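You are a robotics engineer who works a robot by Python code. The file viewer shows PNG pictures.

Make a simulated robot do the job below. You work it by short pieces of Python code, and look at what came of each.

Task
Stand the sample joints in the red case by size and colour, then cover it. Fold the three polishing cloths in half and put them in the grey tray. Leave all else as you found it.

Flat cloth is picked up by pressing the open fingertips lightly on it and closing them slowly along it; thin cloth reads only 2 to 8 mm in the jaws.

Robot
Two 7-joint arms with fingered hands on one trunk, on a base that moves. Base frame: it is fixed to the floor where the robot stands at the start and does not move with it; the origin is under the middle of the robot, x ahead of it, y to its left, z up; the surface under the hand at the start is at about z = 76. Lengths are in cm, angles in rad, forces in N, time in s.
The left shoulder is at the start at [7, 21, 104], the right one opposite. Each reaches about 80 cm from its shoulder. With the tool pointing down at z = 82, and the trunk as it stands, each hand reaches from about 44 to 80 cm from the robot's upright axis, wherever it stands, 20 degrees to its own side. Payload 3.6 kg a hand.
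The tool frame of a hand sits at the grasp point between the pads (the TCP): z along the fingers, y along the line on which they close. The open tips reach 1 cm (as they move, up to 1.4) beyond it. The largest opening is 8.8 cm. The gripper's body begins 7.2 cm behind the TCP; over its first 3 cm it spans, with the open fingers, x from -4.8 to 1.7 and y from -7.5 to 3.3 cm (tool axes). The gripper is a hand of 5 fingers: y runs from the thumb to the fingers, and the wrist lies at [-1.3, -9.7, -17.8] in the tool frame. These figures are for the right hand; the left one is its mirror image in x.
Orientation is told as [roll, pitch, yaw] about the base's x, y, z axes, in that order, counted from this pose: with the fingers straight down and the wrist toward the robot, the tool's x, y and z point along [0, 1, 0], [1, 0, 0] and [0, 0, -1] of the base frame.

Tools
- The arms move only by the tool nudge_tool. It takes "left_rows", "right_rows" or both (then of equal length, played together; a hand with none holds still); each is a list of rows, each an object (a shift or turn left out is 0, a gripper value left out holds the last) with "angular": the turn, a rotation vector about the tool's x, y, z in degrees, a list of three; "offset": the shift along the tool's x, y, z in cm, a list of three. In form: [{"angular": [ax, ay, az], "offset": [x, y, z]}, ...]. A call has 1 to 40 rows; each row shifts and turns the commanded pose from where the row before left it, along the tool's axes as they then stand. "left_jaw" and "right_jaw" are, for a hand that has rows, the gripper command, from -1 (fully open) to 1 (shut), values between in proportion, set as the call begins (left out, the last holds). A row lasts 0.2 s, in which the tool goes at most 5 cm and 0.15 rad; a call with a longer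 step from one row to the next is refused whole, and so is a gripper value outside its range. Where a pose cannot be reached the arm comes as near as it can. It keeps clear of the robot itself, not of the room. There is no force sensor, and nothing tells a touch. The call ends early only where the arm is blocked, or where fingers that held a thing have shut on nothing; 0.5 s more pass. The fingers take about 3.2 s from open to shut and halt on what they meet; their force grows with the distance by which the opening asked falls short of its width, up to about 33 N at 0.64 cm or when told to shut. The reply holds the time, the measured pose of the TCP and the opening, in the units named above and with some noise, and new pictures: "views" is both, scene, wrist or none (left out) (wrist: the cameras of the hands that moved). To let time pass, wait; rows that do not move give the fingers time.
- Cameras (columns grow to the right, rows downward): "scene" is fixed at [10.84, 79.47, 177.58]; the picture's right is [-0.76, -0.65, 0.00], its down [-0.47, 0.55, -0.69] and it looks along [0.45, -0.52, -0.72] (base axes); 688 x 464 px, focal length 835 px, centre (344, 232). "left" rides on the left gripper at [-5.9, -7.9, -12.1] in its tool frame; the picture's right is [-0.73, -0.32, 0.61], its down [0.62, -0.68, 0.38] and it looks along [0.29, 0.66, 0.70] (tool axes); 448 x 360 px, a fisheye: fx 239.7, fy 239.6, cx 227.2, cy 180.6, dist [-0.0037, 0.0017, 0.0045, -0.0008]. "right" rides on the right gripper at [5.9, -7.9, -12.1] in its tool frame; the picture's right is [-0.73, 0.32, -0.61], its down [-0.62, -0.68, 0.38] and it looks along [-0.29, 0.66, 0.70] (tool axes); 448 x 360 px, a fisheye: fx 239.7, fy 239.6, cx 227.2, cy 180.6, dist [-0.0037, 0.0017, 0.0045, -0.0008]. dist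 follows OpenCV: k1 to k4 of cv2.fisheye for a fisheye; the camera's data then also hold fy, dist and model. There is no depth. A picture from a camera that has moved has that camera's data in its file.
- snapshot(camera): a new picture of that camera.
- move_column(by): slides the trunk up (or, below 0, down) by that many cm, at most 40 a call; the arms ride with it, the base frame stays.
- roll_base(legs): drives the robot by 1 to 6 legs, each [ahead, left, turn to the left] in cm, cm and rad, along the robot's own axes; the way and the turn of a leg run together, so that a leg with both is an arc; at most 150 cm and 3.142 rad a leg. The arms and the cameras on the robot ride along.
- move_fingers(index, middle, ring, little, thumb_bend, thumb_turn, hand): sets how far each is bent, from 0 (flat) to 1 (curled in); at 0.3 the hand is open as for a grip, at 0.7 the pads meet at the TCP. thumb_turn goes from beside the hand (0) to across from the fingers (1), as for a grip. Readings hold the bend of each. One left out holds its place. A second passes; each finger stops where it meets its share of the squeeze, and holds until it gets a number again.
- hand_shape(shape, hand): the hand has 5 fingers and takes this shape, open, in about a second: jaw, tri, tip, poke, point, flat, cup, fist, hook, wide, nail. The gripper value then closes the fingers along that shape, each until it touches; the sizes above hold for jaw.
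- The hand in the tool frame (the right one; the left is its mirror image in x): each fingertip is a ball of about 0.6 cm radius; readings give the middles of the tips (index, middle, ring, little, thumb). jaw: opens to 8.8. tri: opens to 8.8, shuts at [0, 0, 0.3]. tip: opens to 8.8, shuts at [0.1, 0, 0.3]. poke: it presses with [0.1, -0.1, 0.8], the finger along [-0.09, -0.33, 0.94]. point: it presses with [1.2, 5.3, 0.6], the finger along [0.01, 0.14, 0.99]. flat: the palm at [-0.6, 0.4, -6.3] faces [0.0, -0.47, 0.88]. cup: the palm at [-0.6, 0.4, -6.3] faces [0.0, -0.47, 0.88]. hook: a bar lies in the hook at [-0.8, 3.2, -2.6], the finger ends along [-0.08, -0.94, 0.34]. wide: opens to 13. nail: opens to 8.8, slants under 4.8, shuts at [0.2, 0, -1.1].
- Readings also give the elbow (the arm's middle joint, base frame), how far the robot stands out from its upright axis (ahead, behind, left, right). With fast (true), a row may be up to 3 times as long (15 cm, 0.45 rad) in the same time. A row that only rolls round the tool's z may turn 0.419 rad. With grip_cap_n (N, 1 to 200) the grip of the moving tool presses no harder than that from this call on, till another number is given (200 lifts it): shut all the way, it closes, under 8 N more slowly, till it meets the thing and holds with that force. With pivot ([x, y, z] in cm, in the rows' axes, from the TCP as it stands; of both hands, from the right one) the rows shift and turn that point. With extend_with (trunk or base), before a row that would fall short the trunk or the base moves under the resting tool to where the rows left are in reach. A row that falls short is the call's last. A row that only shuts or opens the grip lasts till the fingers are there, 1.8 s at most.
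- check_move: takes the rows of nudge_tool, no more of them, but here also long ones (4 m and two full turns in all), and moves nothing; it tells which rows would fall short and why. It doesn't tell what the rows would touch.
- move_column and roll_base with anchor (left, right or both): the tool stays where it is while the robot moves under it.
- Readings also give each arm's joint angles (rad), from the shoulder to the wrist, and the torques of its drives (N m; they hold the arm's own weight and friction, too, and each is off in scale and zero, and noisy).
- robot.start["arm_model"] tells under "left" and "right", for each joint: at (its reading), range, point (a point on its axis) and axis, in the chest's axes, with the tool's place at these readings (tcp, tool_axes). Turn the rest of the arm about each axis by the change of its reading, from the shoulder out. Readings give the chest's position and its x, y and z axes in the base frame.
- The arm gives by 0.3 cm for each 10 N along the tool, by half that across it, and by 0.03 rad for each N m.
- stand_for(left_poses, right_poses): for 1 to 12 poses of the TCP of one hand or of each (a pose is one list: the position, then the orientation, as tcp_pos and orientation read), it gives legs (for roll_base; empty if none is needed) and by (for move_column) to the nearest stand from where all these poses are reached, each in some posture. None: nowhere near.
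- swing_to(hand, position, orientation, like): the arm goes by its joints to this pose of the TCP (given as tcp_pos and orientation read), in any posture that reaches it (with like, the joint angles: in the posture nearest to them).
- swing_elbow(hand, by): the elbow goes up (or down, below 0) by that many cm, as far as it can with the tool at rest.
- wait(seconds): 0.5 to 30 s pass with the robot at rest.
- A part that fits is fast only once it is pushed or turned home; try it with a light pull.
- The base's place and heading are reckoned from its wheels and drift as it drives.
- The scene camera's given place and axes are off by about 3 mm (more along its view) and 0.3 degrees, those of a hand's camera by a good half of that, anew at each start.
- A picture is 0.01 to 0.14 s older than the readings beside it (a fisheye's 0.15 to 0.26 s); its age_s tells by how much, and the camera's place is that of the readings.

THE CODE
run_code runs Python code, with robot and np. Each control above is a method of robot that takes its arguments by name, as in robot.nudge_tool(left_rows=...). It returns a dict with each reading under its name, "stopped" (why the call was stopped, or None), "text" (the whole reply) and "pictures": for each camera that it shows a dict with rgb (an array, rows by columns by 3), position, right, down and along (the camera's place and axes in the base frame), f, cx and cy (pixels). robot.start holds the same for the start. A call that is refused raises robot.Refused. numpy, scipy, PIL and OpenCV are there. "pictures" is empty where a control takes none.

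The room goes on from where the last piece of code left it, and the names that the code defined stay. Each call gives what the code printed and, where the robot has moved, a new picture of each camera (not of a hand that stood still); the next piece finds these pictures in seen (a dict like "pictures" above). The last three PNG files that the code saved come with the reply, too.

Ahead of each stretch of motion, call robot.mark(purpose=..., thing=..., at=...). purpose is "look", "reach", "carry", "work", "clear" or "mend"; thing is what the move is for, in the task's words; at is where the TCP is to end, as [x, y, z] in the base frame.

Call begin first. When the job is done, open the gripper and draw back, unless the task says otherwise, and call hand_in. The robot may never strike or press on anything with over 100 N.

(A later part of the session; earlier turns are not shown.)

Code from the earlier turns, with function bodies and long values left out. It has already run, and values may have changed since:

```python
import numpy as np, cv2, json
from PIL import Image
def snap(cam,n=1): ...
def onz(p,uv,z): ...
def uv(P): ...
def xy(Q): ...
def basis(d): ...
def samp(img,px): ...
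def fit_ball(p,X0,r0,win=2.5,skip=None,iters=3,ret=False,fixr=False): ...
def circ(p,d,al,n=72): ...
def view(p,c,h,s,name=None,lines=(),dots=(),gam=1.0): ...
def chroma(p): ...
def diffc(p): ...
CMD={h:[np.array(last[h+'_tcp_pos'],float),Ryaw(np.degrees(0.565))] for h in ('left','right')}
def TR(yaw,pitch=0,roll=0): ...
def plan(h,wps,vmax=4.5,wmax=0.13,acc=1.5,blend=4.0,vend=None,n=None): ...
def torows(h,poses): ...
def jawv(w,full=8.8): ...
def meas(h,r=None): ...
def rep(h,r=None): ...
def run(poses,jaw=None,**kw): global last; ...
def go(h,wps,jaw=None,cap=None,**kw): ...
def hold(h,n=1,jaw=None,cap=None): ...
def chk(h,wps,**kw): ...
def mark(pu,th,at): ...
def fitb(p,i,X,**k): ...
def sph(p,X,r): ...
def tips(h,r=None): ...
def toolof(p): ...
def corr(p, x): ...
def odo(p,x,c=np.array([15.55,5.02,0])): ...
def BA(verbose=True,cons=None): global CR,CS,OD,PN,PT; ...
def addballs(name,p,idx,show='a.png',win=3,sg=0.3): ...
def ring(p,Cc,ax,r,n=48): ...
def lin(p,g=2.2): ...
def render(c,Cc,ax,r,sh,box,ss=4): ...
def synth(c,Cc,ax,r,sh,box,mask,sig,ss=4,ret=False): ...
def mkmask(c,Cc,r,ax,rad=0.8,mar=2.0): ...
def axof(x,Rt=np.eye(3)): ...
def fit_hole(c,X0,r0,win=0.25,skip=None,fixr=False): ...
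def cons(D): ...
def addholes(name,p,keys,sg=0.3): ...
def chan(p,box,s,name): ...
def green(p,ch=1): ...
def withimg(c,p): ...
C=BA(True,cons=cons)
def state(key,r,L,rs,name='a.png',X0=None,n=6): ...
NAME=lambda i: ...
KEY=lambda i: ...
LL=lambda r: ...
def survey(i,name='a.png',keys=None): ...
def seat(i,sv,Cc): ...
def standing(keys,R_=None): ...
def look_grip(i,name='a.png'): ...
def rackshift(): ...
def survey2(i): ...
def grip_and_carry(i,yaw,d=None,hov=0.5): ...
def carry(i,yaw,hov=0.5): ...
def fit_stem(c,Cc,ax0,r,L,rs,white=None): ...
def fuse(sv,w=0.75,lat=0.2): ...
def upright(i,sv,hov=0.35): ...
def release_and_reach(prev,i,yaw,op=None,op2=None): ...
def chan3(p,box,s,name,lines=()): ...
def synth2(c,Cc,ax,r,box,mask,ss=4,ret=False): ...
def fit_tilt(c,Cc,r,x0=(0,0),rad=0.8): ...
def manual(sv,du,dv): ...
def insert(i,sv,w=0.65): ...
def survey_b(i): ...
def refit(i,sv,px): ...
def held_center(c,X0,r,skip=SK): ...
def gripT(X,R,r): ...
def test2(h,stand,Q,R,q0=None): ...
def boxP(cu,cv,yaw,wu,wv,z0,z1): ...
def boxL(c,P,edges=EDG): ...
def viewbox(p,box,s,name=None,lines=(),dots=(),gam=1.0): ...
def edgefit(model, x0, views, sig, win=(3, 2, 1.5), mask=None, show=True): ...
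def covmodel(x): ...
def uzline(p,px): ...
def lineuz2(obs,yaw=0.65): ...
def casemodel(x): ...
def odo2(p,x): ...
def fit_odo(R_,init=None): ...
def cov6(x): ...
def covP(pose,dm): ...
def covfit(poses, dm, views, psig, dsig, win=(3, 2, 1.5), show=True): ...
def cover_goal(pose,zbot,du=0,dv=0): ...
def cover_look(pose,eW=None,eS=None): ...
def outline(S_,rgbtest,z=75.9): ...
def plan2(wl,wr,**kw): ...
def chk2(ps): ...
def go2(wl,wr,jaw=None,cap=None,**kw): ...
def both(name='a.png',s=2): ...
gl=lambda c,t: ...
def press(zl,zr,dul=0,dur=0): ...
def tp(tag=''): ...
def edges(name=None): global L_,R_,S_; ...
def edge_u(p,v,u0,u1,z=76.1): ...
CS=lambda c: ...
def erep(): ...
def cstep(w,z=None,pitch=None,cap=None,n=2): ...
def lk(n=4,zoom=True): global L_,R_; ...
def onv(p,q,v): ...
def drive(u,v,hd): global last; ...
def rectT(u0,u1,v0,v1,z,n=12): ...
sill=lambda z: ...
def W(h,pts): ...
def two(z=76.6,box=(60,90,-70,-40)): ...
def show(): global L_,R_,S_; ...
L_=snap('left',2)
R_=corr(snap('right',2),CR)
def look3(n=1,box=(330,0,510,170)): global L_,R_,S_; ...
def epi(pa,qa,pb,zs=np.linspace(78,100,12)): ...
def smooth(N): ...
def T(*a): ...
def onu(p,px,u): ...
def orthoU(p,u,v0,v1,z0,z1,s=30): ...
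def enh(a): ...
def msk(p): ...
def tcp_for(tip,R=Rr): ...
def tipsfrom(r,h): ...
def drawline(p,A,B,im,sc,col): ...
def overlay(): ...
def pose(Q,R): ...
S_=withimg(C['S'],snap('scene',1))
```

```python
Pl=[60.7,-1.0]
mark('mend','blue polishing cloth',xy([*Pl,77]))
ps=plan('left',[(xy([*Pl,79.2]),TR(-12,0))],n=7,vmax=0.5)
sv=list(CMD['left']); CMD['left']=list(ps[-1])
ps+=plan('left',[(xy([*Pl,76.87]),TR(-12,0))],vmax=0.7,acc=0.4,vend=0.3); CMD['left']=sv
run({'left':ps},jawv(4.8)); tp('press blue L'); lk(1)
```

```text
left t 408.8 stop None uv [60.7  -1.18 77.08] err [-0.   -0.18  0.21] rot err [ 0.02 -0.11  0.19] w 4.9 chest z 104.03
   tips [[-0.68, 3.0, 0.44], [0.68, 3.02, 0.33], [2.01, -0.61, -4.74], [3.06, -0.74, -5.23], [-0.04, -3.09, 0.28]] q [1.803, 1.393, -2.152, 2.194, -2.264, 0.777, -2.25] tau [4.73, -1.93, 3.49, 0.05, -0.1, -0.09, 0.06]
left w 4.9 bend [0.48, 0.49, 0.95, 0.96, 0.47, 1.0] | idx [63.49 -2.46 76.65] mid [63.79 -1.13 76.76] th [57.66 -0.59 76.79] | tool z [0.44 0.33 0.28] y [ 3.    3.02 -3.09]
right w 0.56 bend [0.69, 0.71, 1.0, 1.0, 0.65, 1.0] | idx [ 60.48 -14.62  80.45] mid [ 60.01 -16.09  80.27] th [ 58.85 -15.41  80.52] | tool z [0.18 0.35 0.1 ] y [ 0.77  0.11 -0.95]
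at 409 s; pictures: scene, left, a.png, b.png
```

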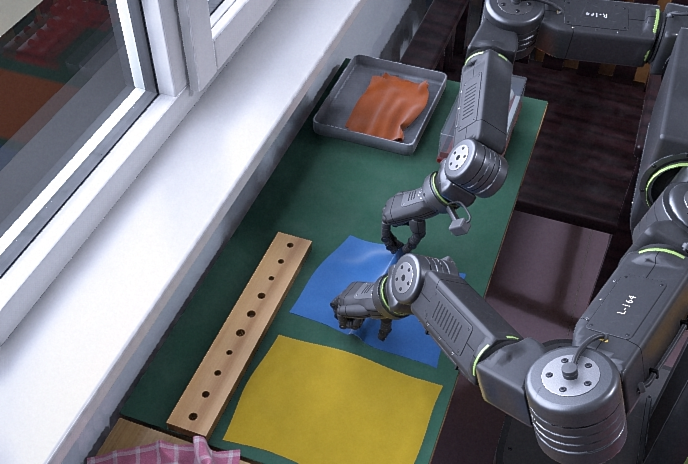

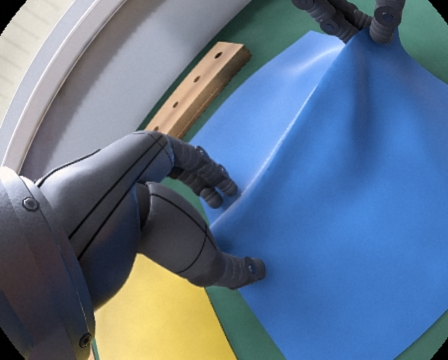

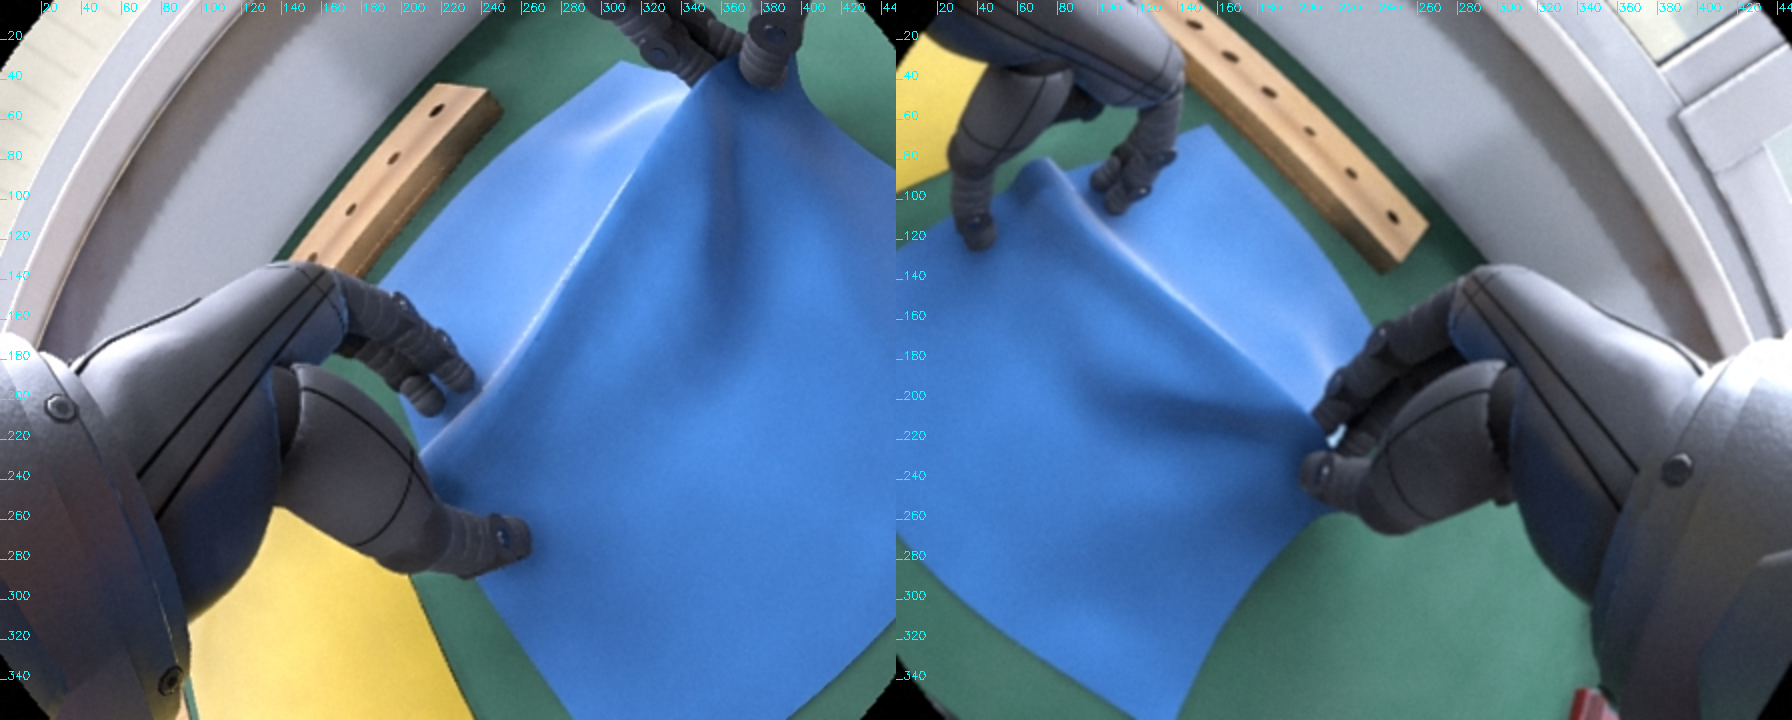

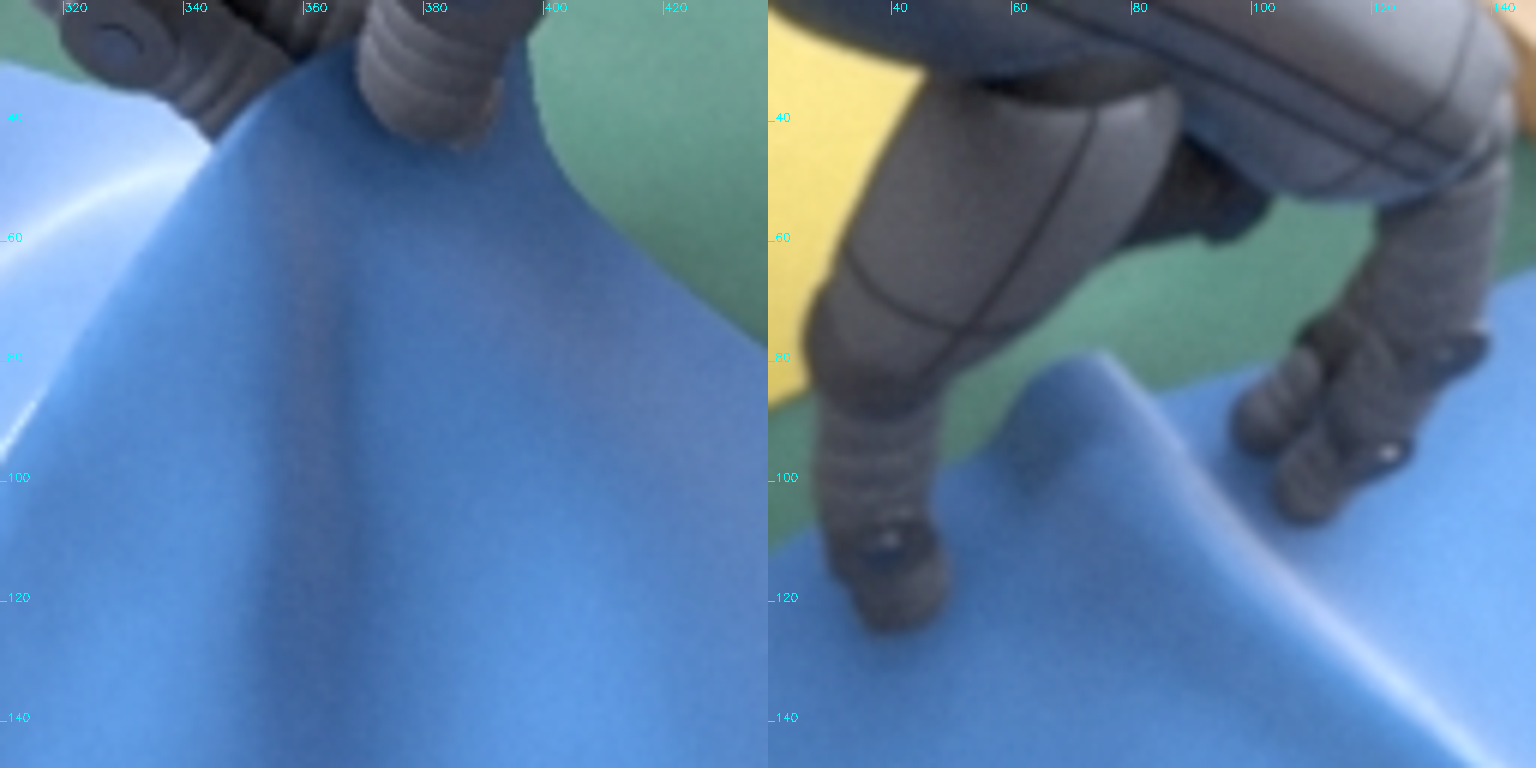

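```python
run({'left':plan('left',[(xy([*Pl,76.93]),TR(-12,0))],n=8)},jawv(0),grip_cap_n=6); tp('close blue L'); lk(1)
S_=withimg(C['S'],snap('scene',1)); viewbox(S_,(270,220,490,390),5,'s.png')
```

```text
left t 412.8 stop None uv [60.75 -1.17 77.05] err [ 0.05 -0.17  0.12] rot err [ 0.02 -0.17  0.19] w 1.47 chest z 104.02
   tips [[-0.67, 0.68, 0.27], [0.71, 2.23, 0.31], [2.11, -0.44, -5.51], [3.12, -0.5, -5.95], [0.06, -0.54, 0.07]] q [1.803, 1.393, -2.15, 2.194, -2.267, 0.775, -2.248] tau [5.89, -1.81, 3.74, 0.34, 0.08, 0.15, -0.03]
left w 1.47 bend [0.7, 0.54, 1.0, 1.0, 0.65, 1.0] | idx [61.28 -1.96 76.78] mid [63.08 -0.93 76.75] th [60.24 -1.   76.98] | tool z [0.27 0.31 0.07] y [ 0.68  2.23 -0.54]
right w 0.56 bend [0.69, 0.71, 1.0, 1.0, 0.65, 1.0] | idx [ 60.54 -14.55  80.34] mid [ 60.04 -16.06  80.24] th [ 58.88 -15.38  80.49] | tool z [0.25 0.35 0.1 ] y [ 0.8   0.11 -0.95]
at 413 s; pictures: scene, left, a.png, b.png, s.png
```

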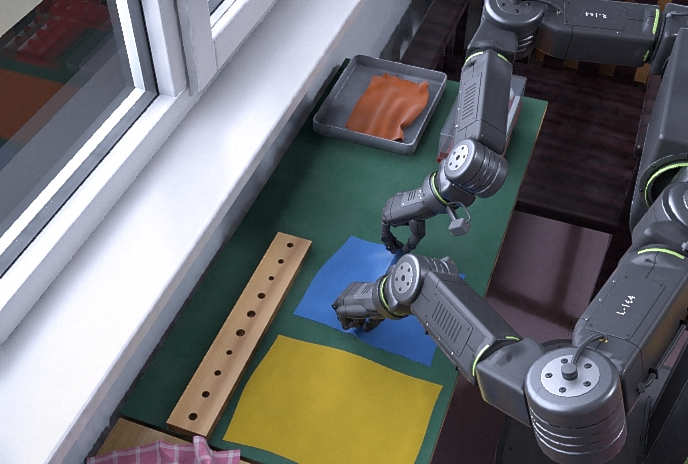

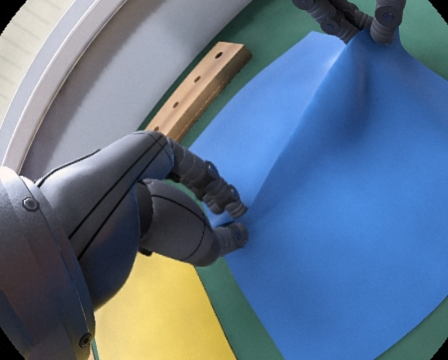

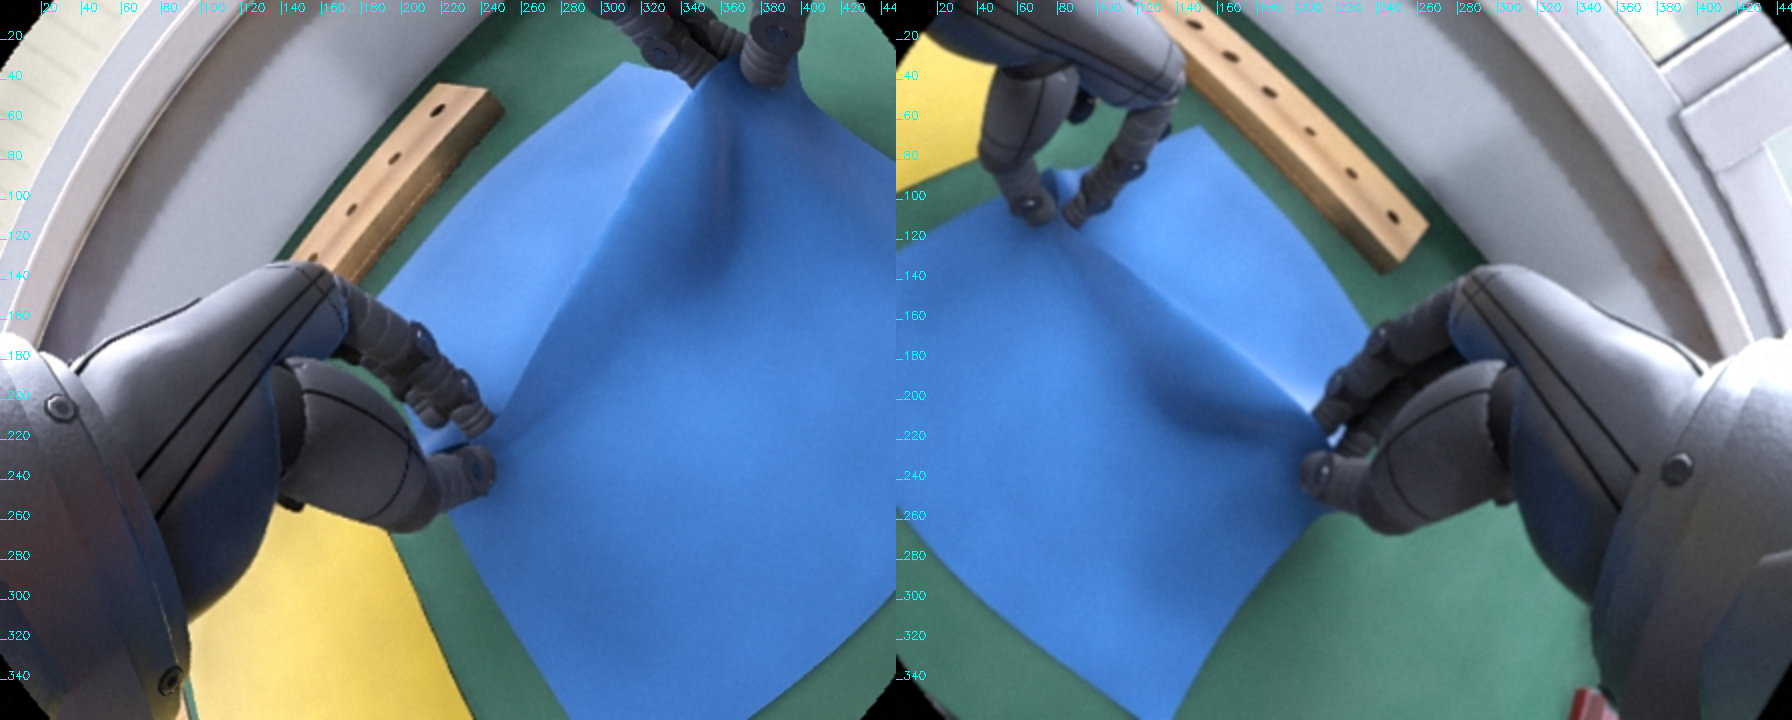

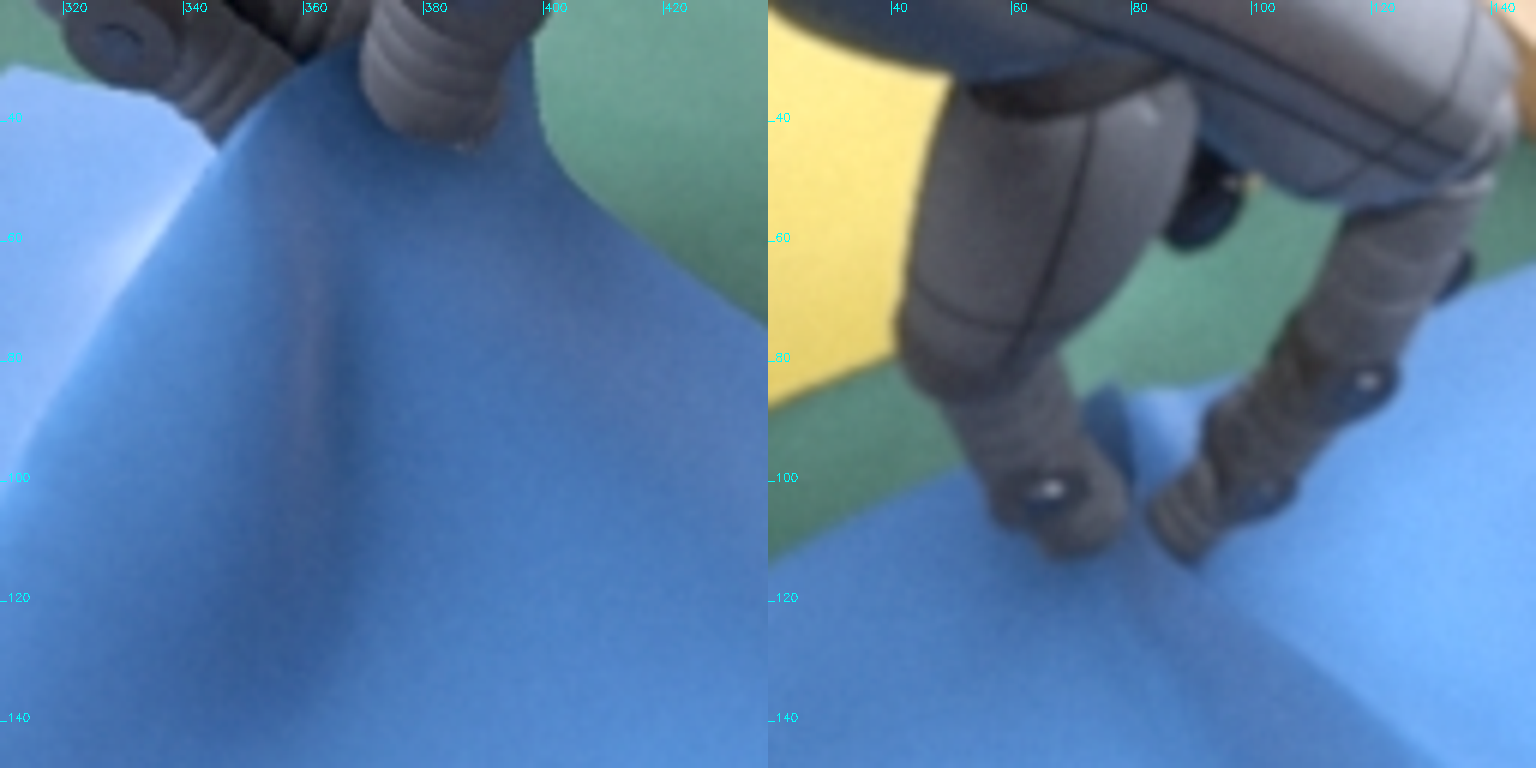

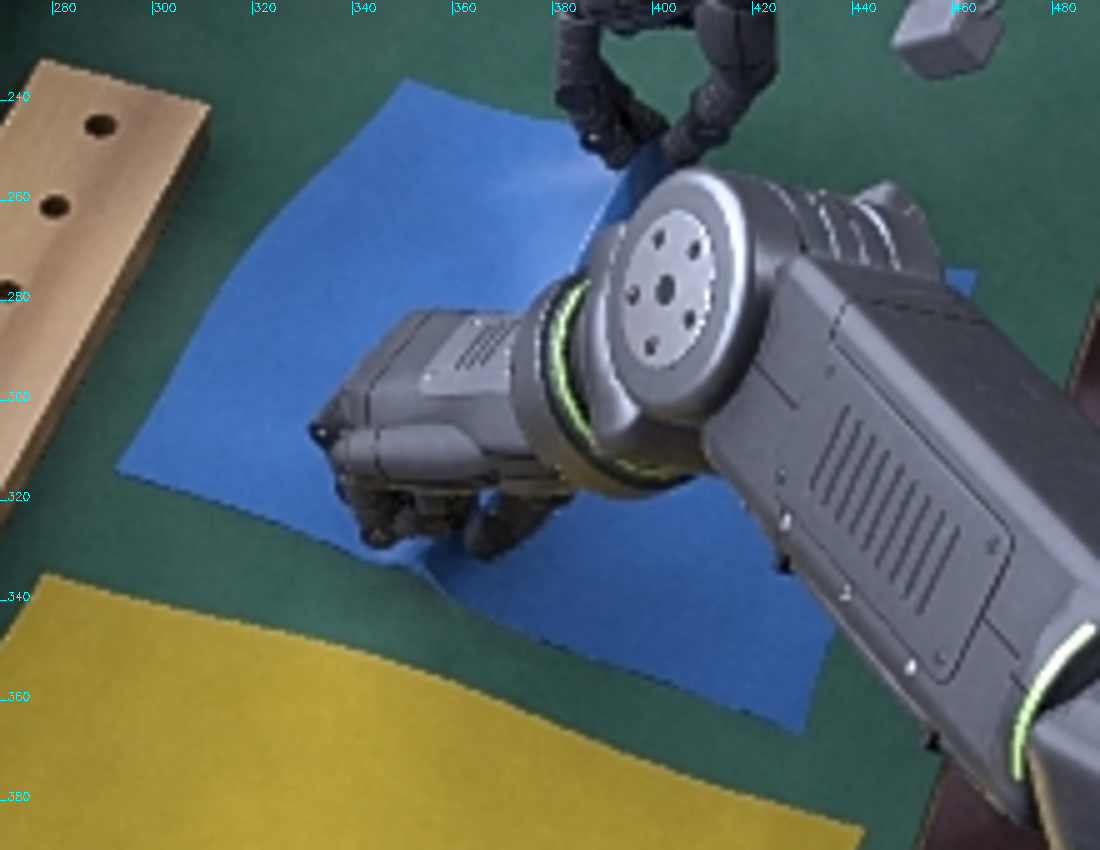

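```python
mark('carry','blue polishing cloth',xy([70,-46,93]))
go('left',[(xy([60.6,-1.0,80.6]),None)],vmax=0.7,acc=0.25,vend=0.5)
tp('lift blue L'); lk(1); S_=withimg(C['S'],snap('scene',1)); viewbox(S_,(270,220,490,390),5,'s.png')
```

```text
left t 414.9 stop None uv [60.62 -1.14 80.6 ] err [ 0.02 -0.14  0.  ] rot err [0.   0.   0.19] w 0.94 chest z 104.02
   tips [[-0.71, 0.63, 0.36], [0.78, 1.91, 0.13], [2.11, -0.44, -5.51], [3.1, -0.39, -5.92], [-0.02, -0.38, 0.09]] q [1.871, 1.428, -2.091, 2.229, -2.135, 0.864, -2.339] tau [6.78, -1.94, 5.09, -0.12, -0.28, -0.36, 0.03]
left w 0.94 bend [0.69, 0.59, 1.0, 1.0, 0.74, 1.0] | idx [61.1  -1.97 80.24] mid [62.65 -0.77 80.47] th [60.25 -1.09 80.51] | tool z [0.36 0.13 0.09] y [ 0.63  1.91 -0.38]
right w 0.56 bend [0.69, 0.71, 1.0, 1.0, 0.65, 1.0] | idx [ 60.53 -14.69  80.39] mid [ 60.04 -16.06  80.24] th [ 58.88 -15.38  80.49] | tool z [0.2  0.35 0.1 ] y [ 0.77  0.11 -0.95]
at 415 s; pictures: scene, left, a.png, b.png, s.png
```

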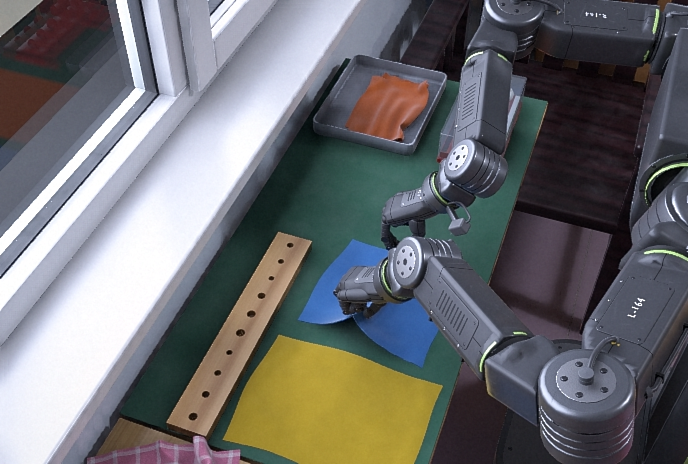

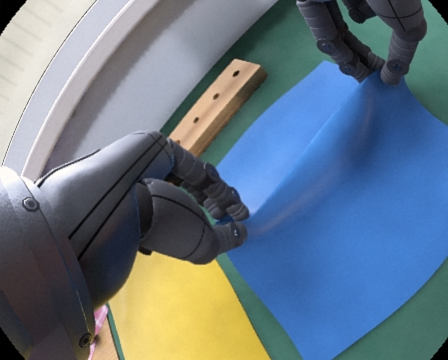

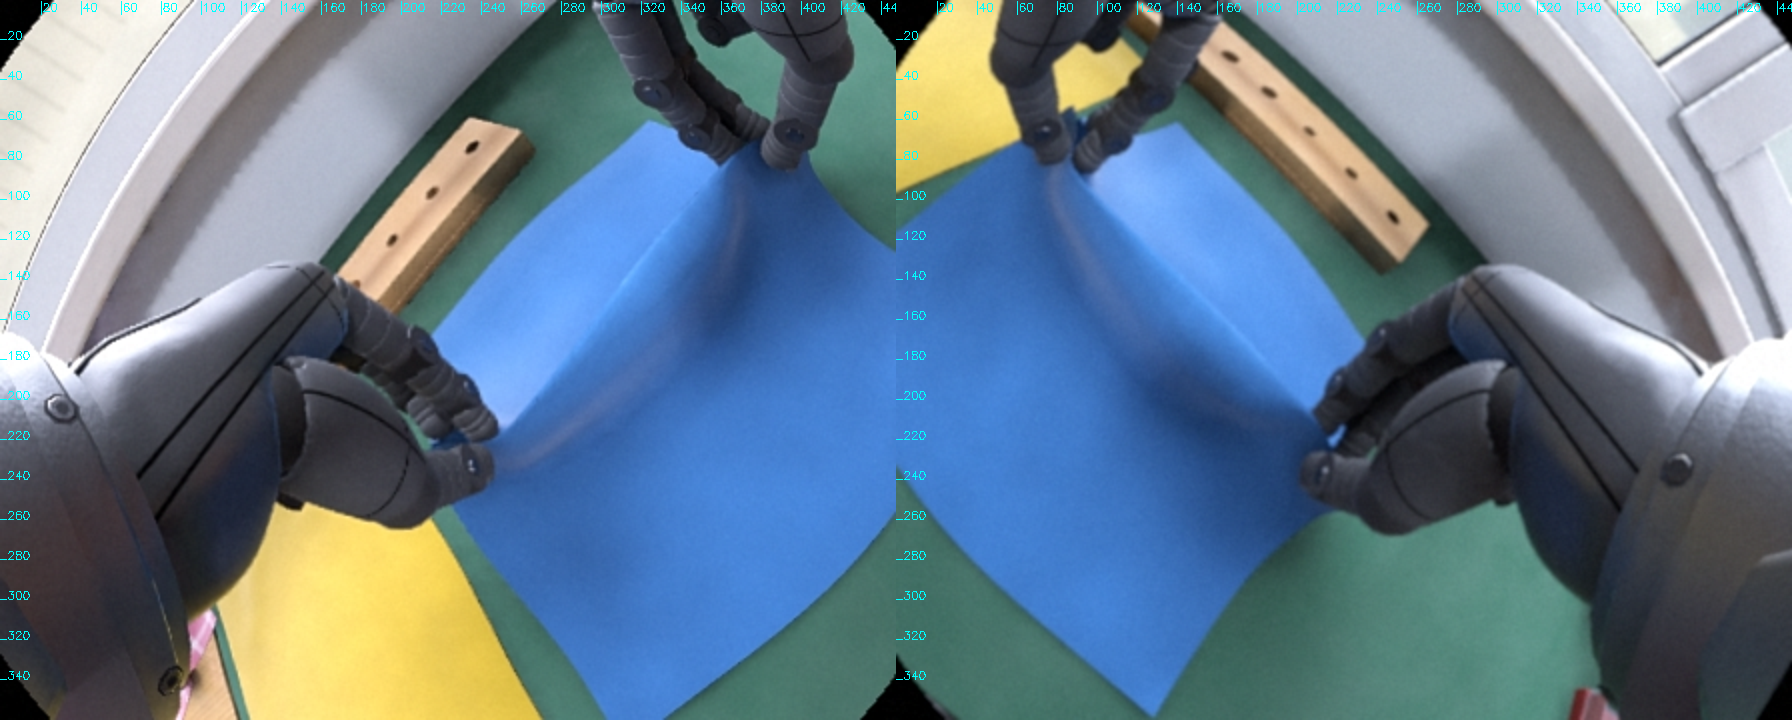

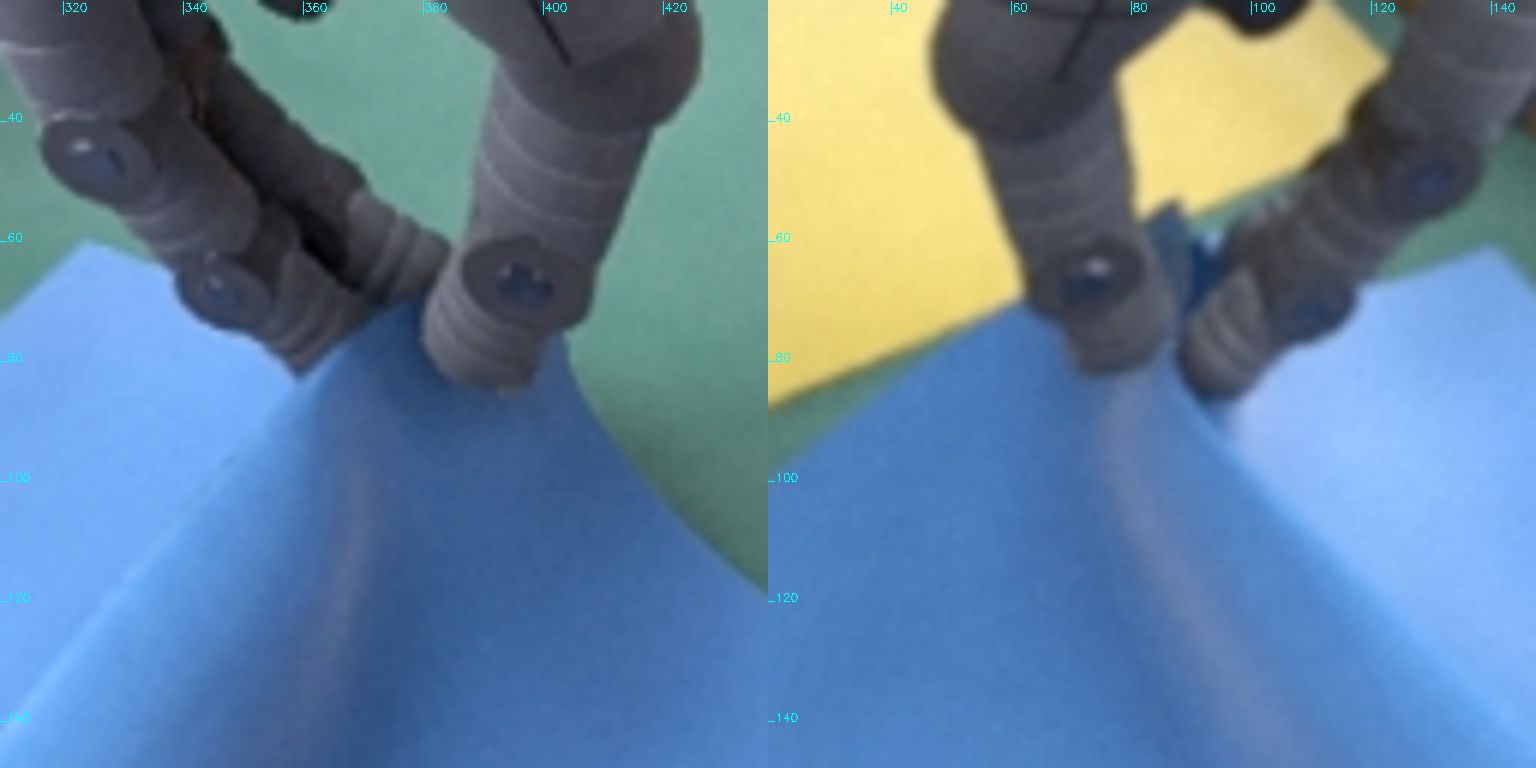

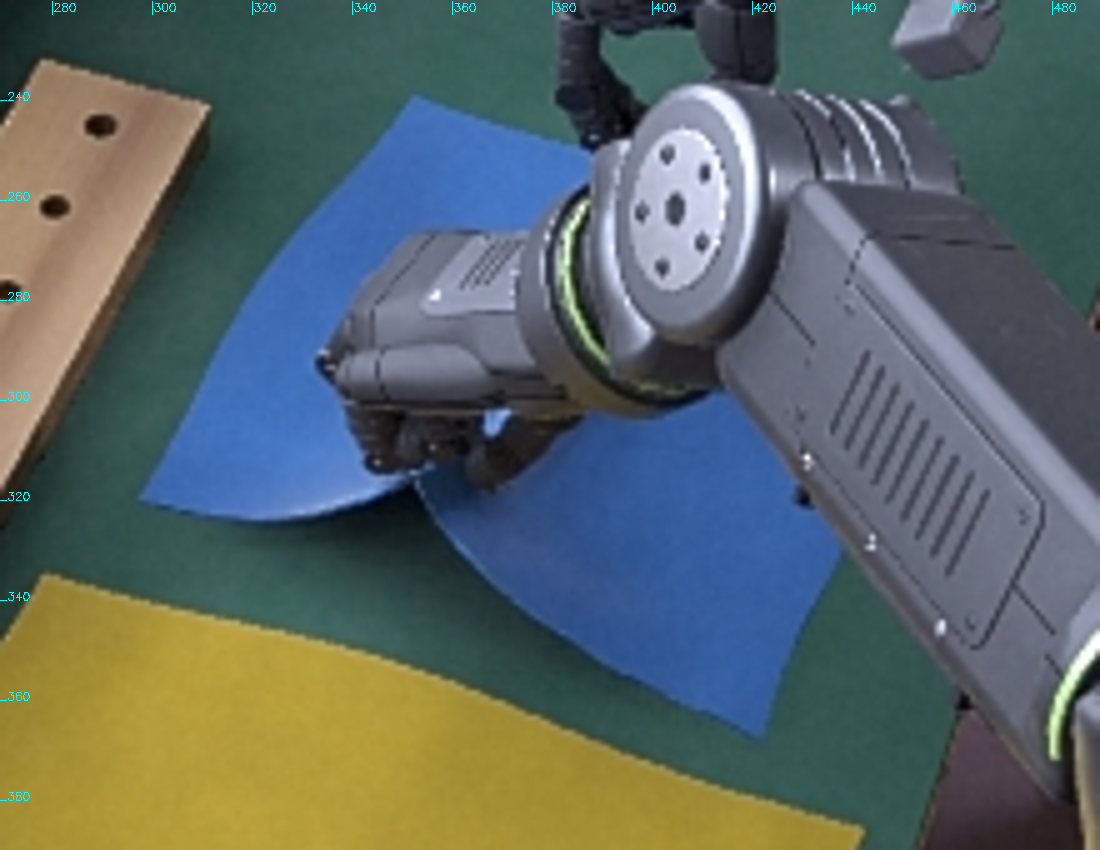

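```python
VL,VR=-46.0,-60.25
wl=[(xy([61.2,-1.0,93]),TR(-12,-1),4.0),(xy([70.5,-20,94.5]),TR(-10,-4),8),(xy([72,VL,93.5]),TR(-10,-6))]
wr=[(xy([60.6,-15.3,93]),TR(8,-1),4.0),(xy([70.7,-34.25,94.5]),TR(10,-4),8),(xy([72.5,VR,93.5]),TR(10,-6))]
ps=plan2(wl,wr,vmax=3.4,acc=0.7,vend=0.6)
print(len(ps['left']),[round(float(np.linalg.norm(a[0]-b[0])),1) for a,b in zip(ps['left'],ps['right'])])
r=robot.check_move(left_rows=torows('left',ps['left']),right_rows=torows('right',ps['right']))['text']; print(r[:200])
if r.startswith('every row'):
    run(ps); look3(1,box=(330,0,510,170)); tp('hang blue')
```

```text
23 [14.3, 14.3, 14.3, 14.3, 14.3, 14.3, 14.3, 14.3, 14.2, 14.2, 14.2, 14.2, 14.2, 14.2, 14.2, 14.2, 14.2, 14.2, 14.2, 14.2, 14.3, 14.3, 14.3]
every row is in reach
left fingertips at the last pose, as now bent (base frame): [[84.1, -19.3, 93.1], [85.1, -17.6, 93.5], [82.1, -16.8, 98.9], [81.8, -15.8, 99.3], [83.0, -18.7, 93.3]]
right finger
left t 420.8 stop None uv [ 71.96 -46.02  93.48] err [-0.04 -0.02 -0.02] rot err [0.08 0.23 0.04] w 0.73 chest z 103.99
   tips [[-0.79, 0.61, 0.45], [0.76, 1.74, 0.17], [2.11, -0.44, -5.51], [3.1, -0.39, -5.92], [0.13, -0.35, 0.1]] q [1.848, -0.073, -1.714, 1.316, -1.99, 1.246, -1.806] tau [14.38, 2.02, 4.86, -2.4, -0.44, -0.1, 0.01]
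right t 420.8 stop None uv [ 72.49 -60.29  93.49] err [-0.01 -0.04 -0.01] rot err [0.11 0.04 0.09] w 0.56 chest z 103.99
   tips [[0.57, 0.77, 0.2], [-0.73, 0.11, 0.35], [-2.04, -0.36, -5.48], [-3.13, -0.4, -6.07], [0.1, -0.95, 0.1]] q [2.103, 1.143, -2.033, 1.838, -1.765, 0.888, -2.524] tau [8.18, -5.92, 6.82, -1.77, -0.3, -0.51, 0.07]
left w 0.73 bend [0.69, 0.61, 1.0, 1.0, 0.73, 1.0] | idx [ 72.47 -46.91  93.09] mid [ 73.81 -45.57  93.49] th [ 71.65 -45.83  93.35] | tool z [0.45 0.17 0.1 ] y [ 0.61  1.74 -0.35]
right w 0.56 bend [0.69, 0.71, 1.0, 1.0, 0.65, 1.0] | idx [ 73.17 -59.59  93.37] mid [ 72.76 -60.98  93.15] th [ 71.55 -60.35  93.29] | tool z [0.2  0.35 0.1 ] y [ 0.77  0.11 -0.95]
at 422 s; pictures: scene, right, left, a.png, s.png
```

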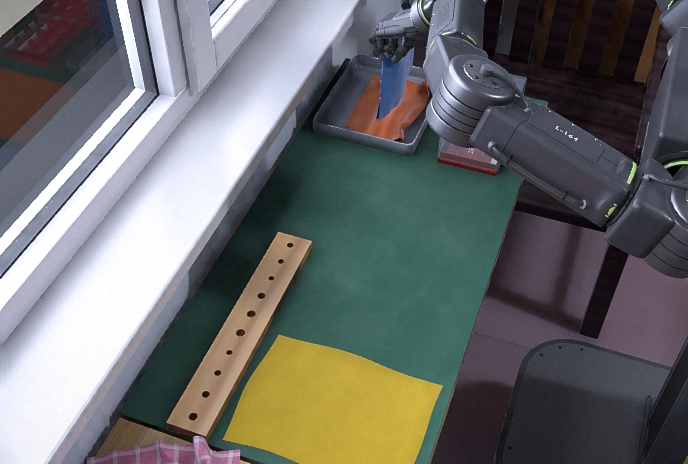

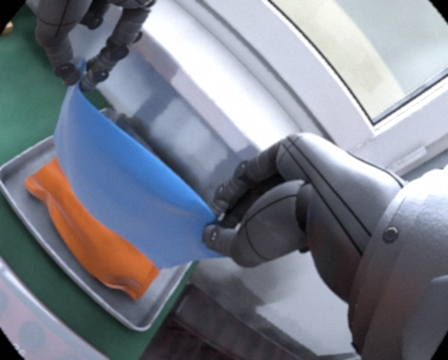

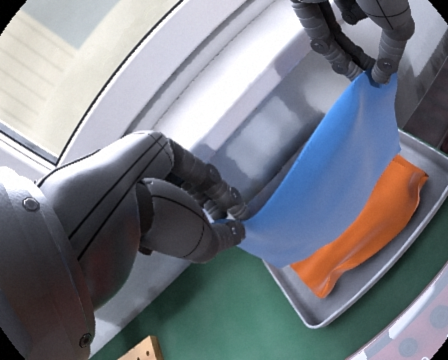

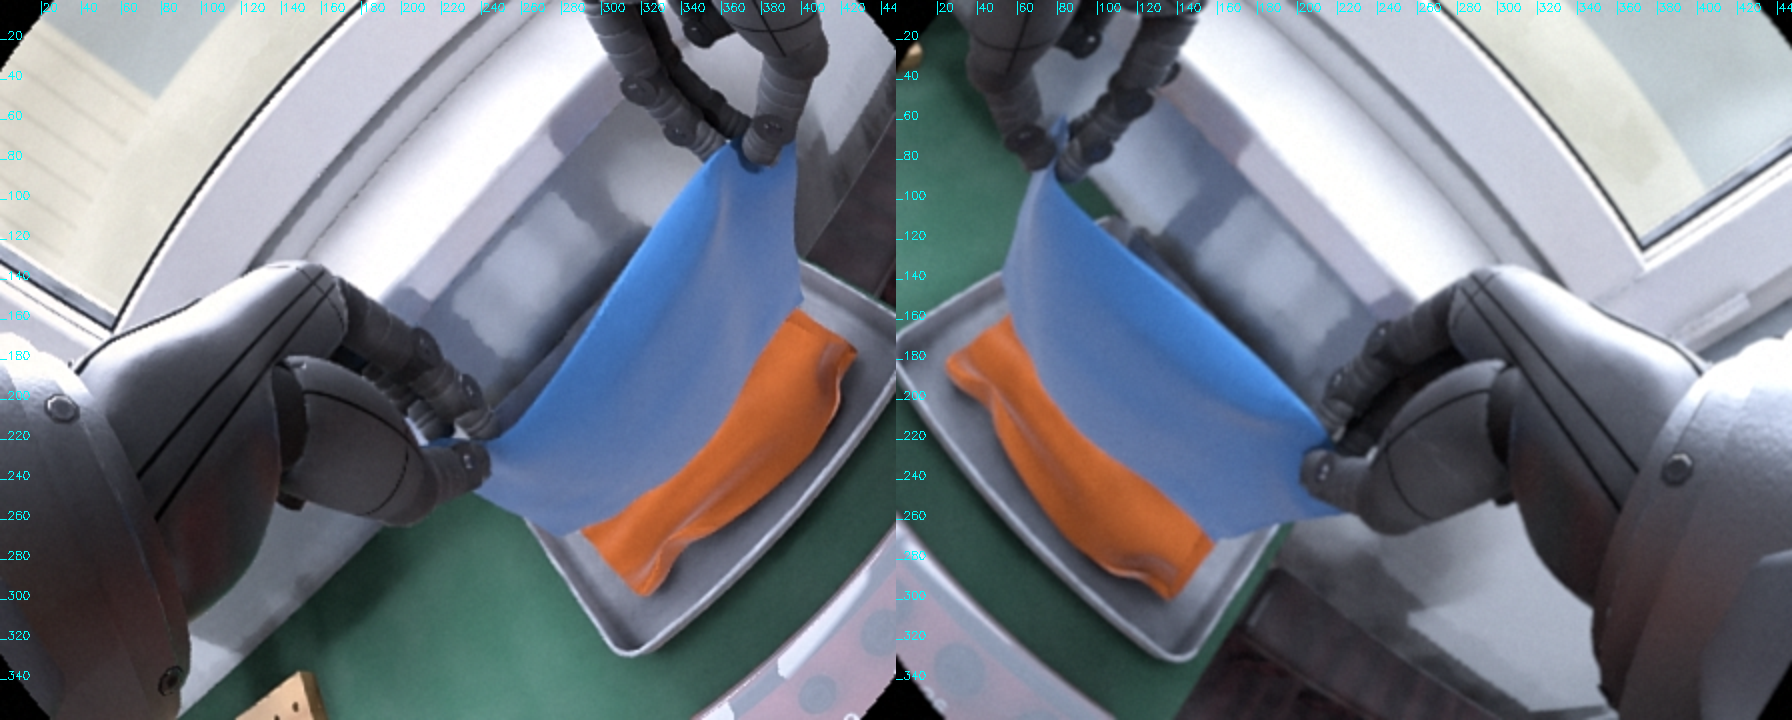

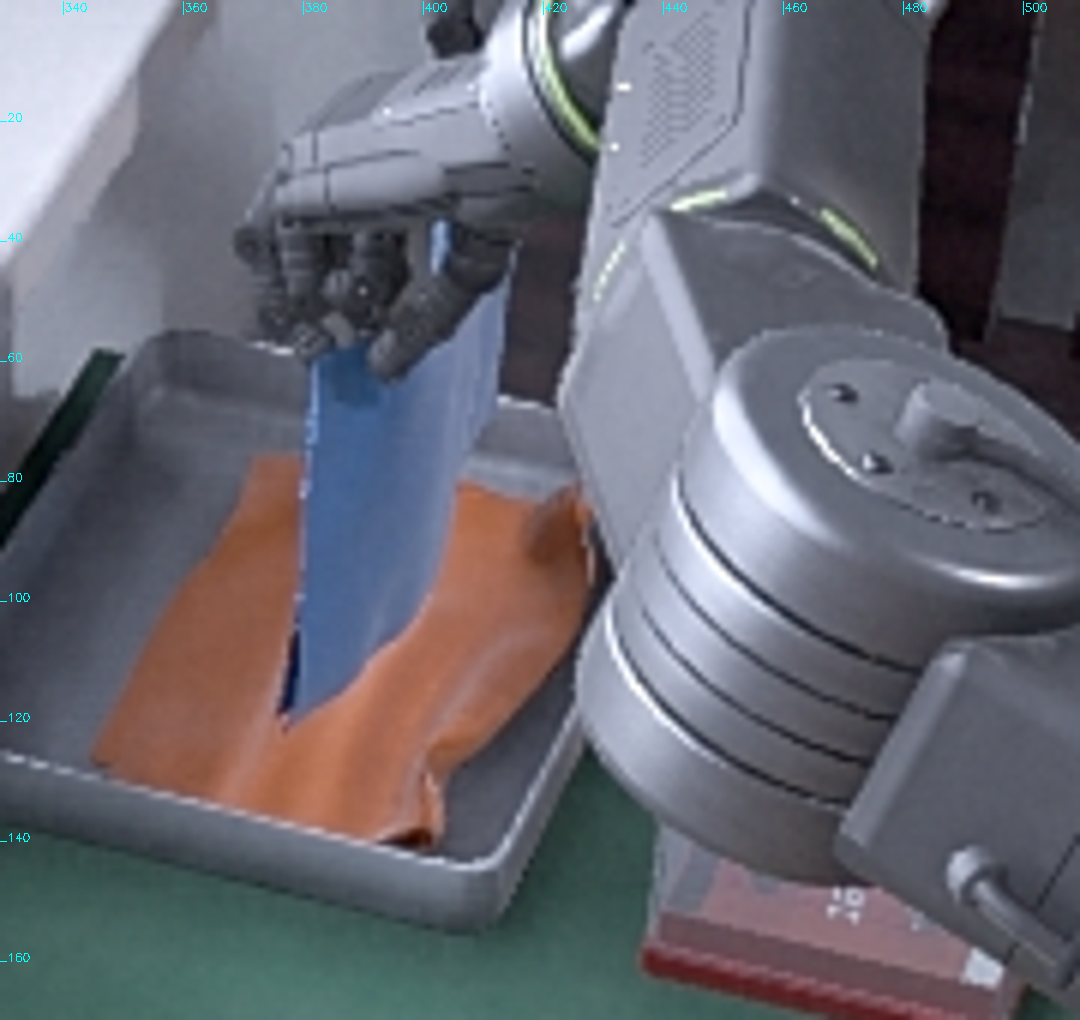

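```python
T((L_,(279,268)),(S_,(377,121.5))); T((R_,(159,271)),(L_,(401,151))); T((R_,(159,271)),(S_,(412,68)))
a=viewbox(L_,(220,60,440,300),4); b=viewbox(R_,(20,60,240,300),4)
overlay()
Image.fromarray(np.hstack([enh(a),enh(b)])).save('b.png')
```

```text
[ 73.75 -42.98  81.37] ([array([0.4, 0.5]), array([-0.3, -0.2])],)
[ 73.53 -62.46  79.2 ] ([array([ 0., -0.]), array([0., 0.])],)
[ 72.97 -62.12  80.61] ([array([ 0.3, -0.3]), array([0.2, 0.2])],)
at 422 s; pictures: a.png, s.png, b.png
```

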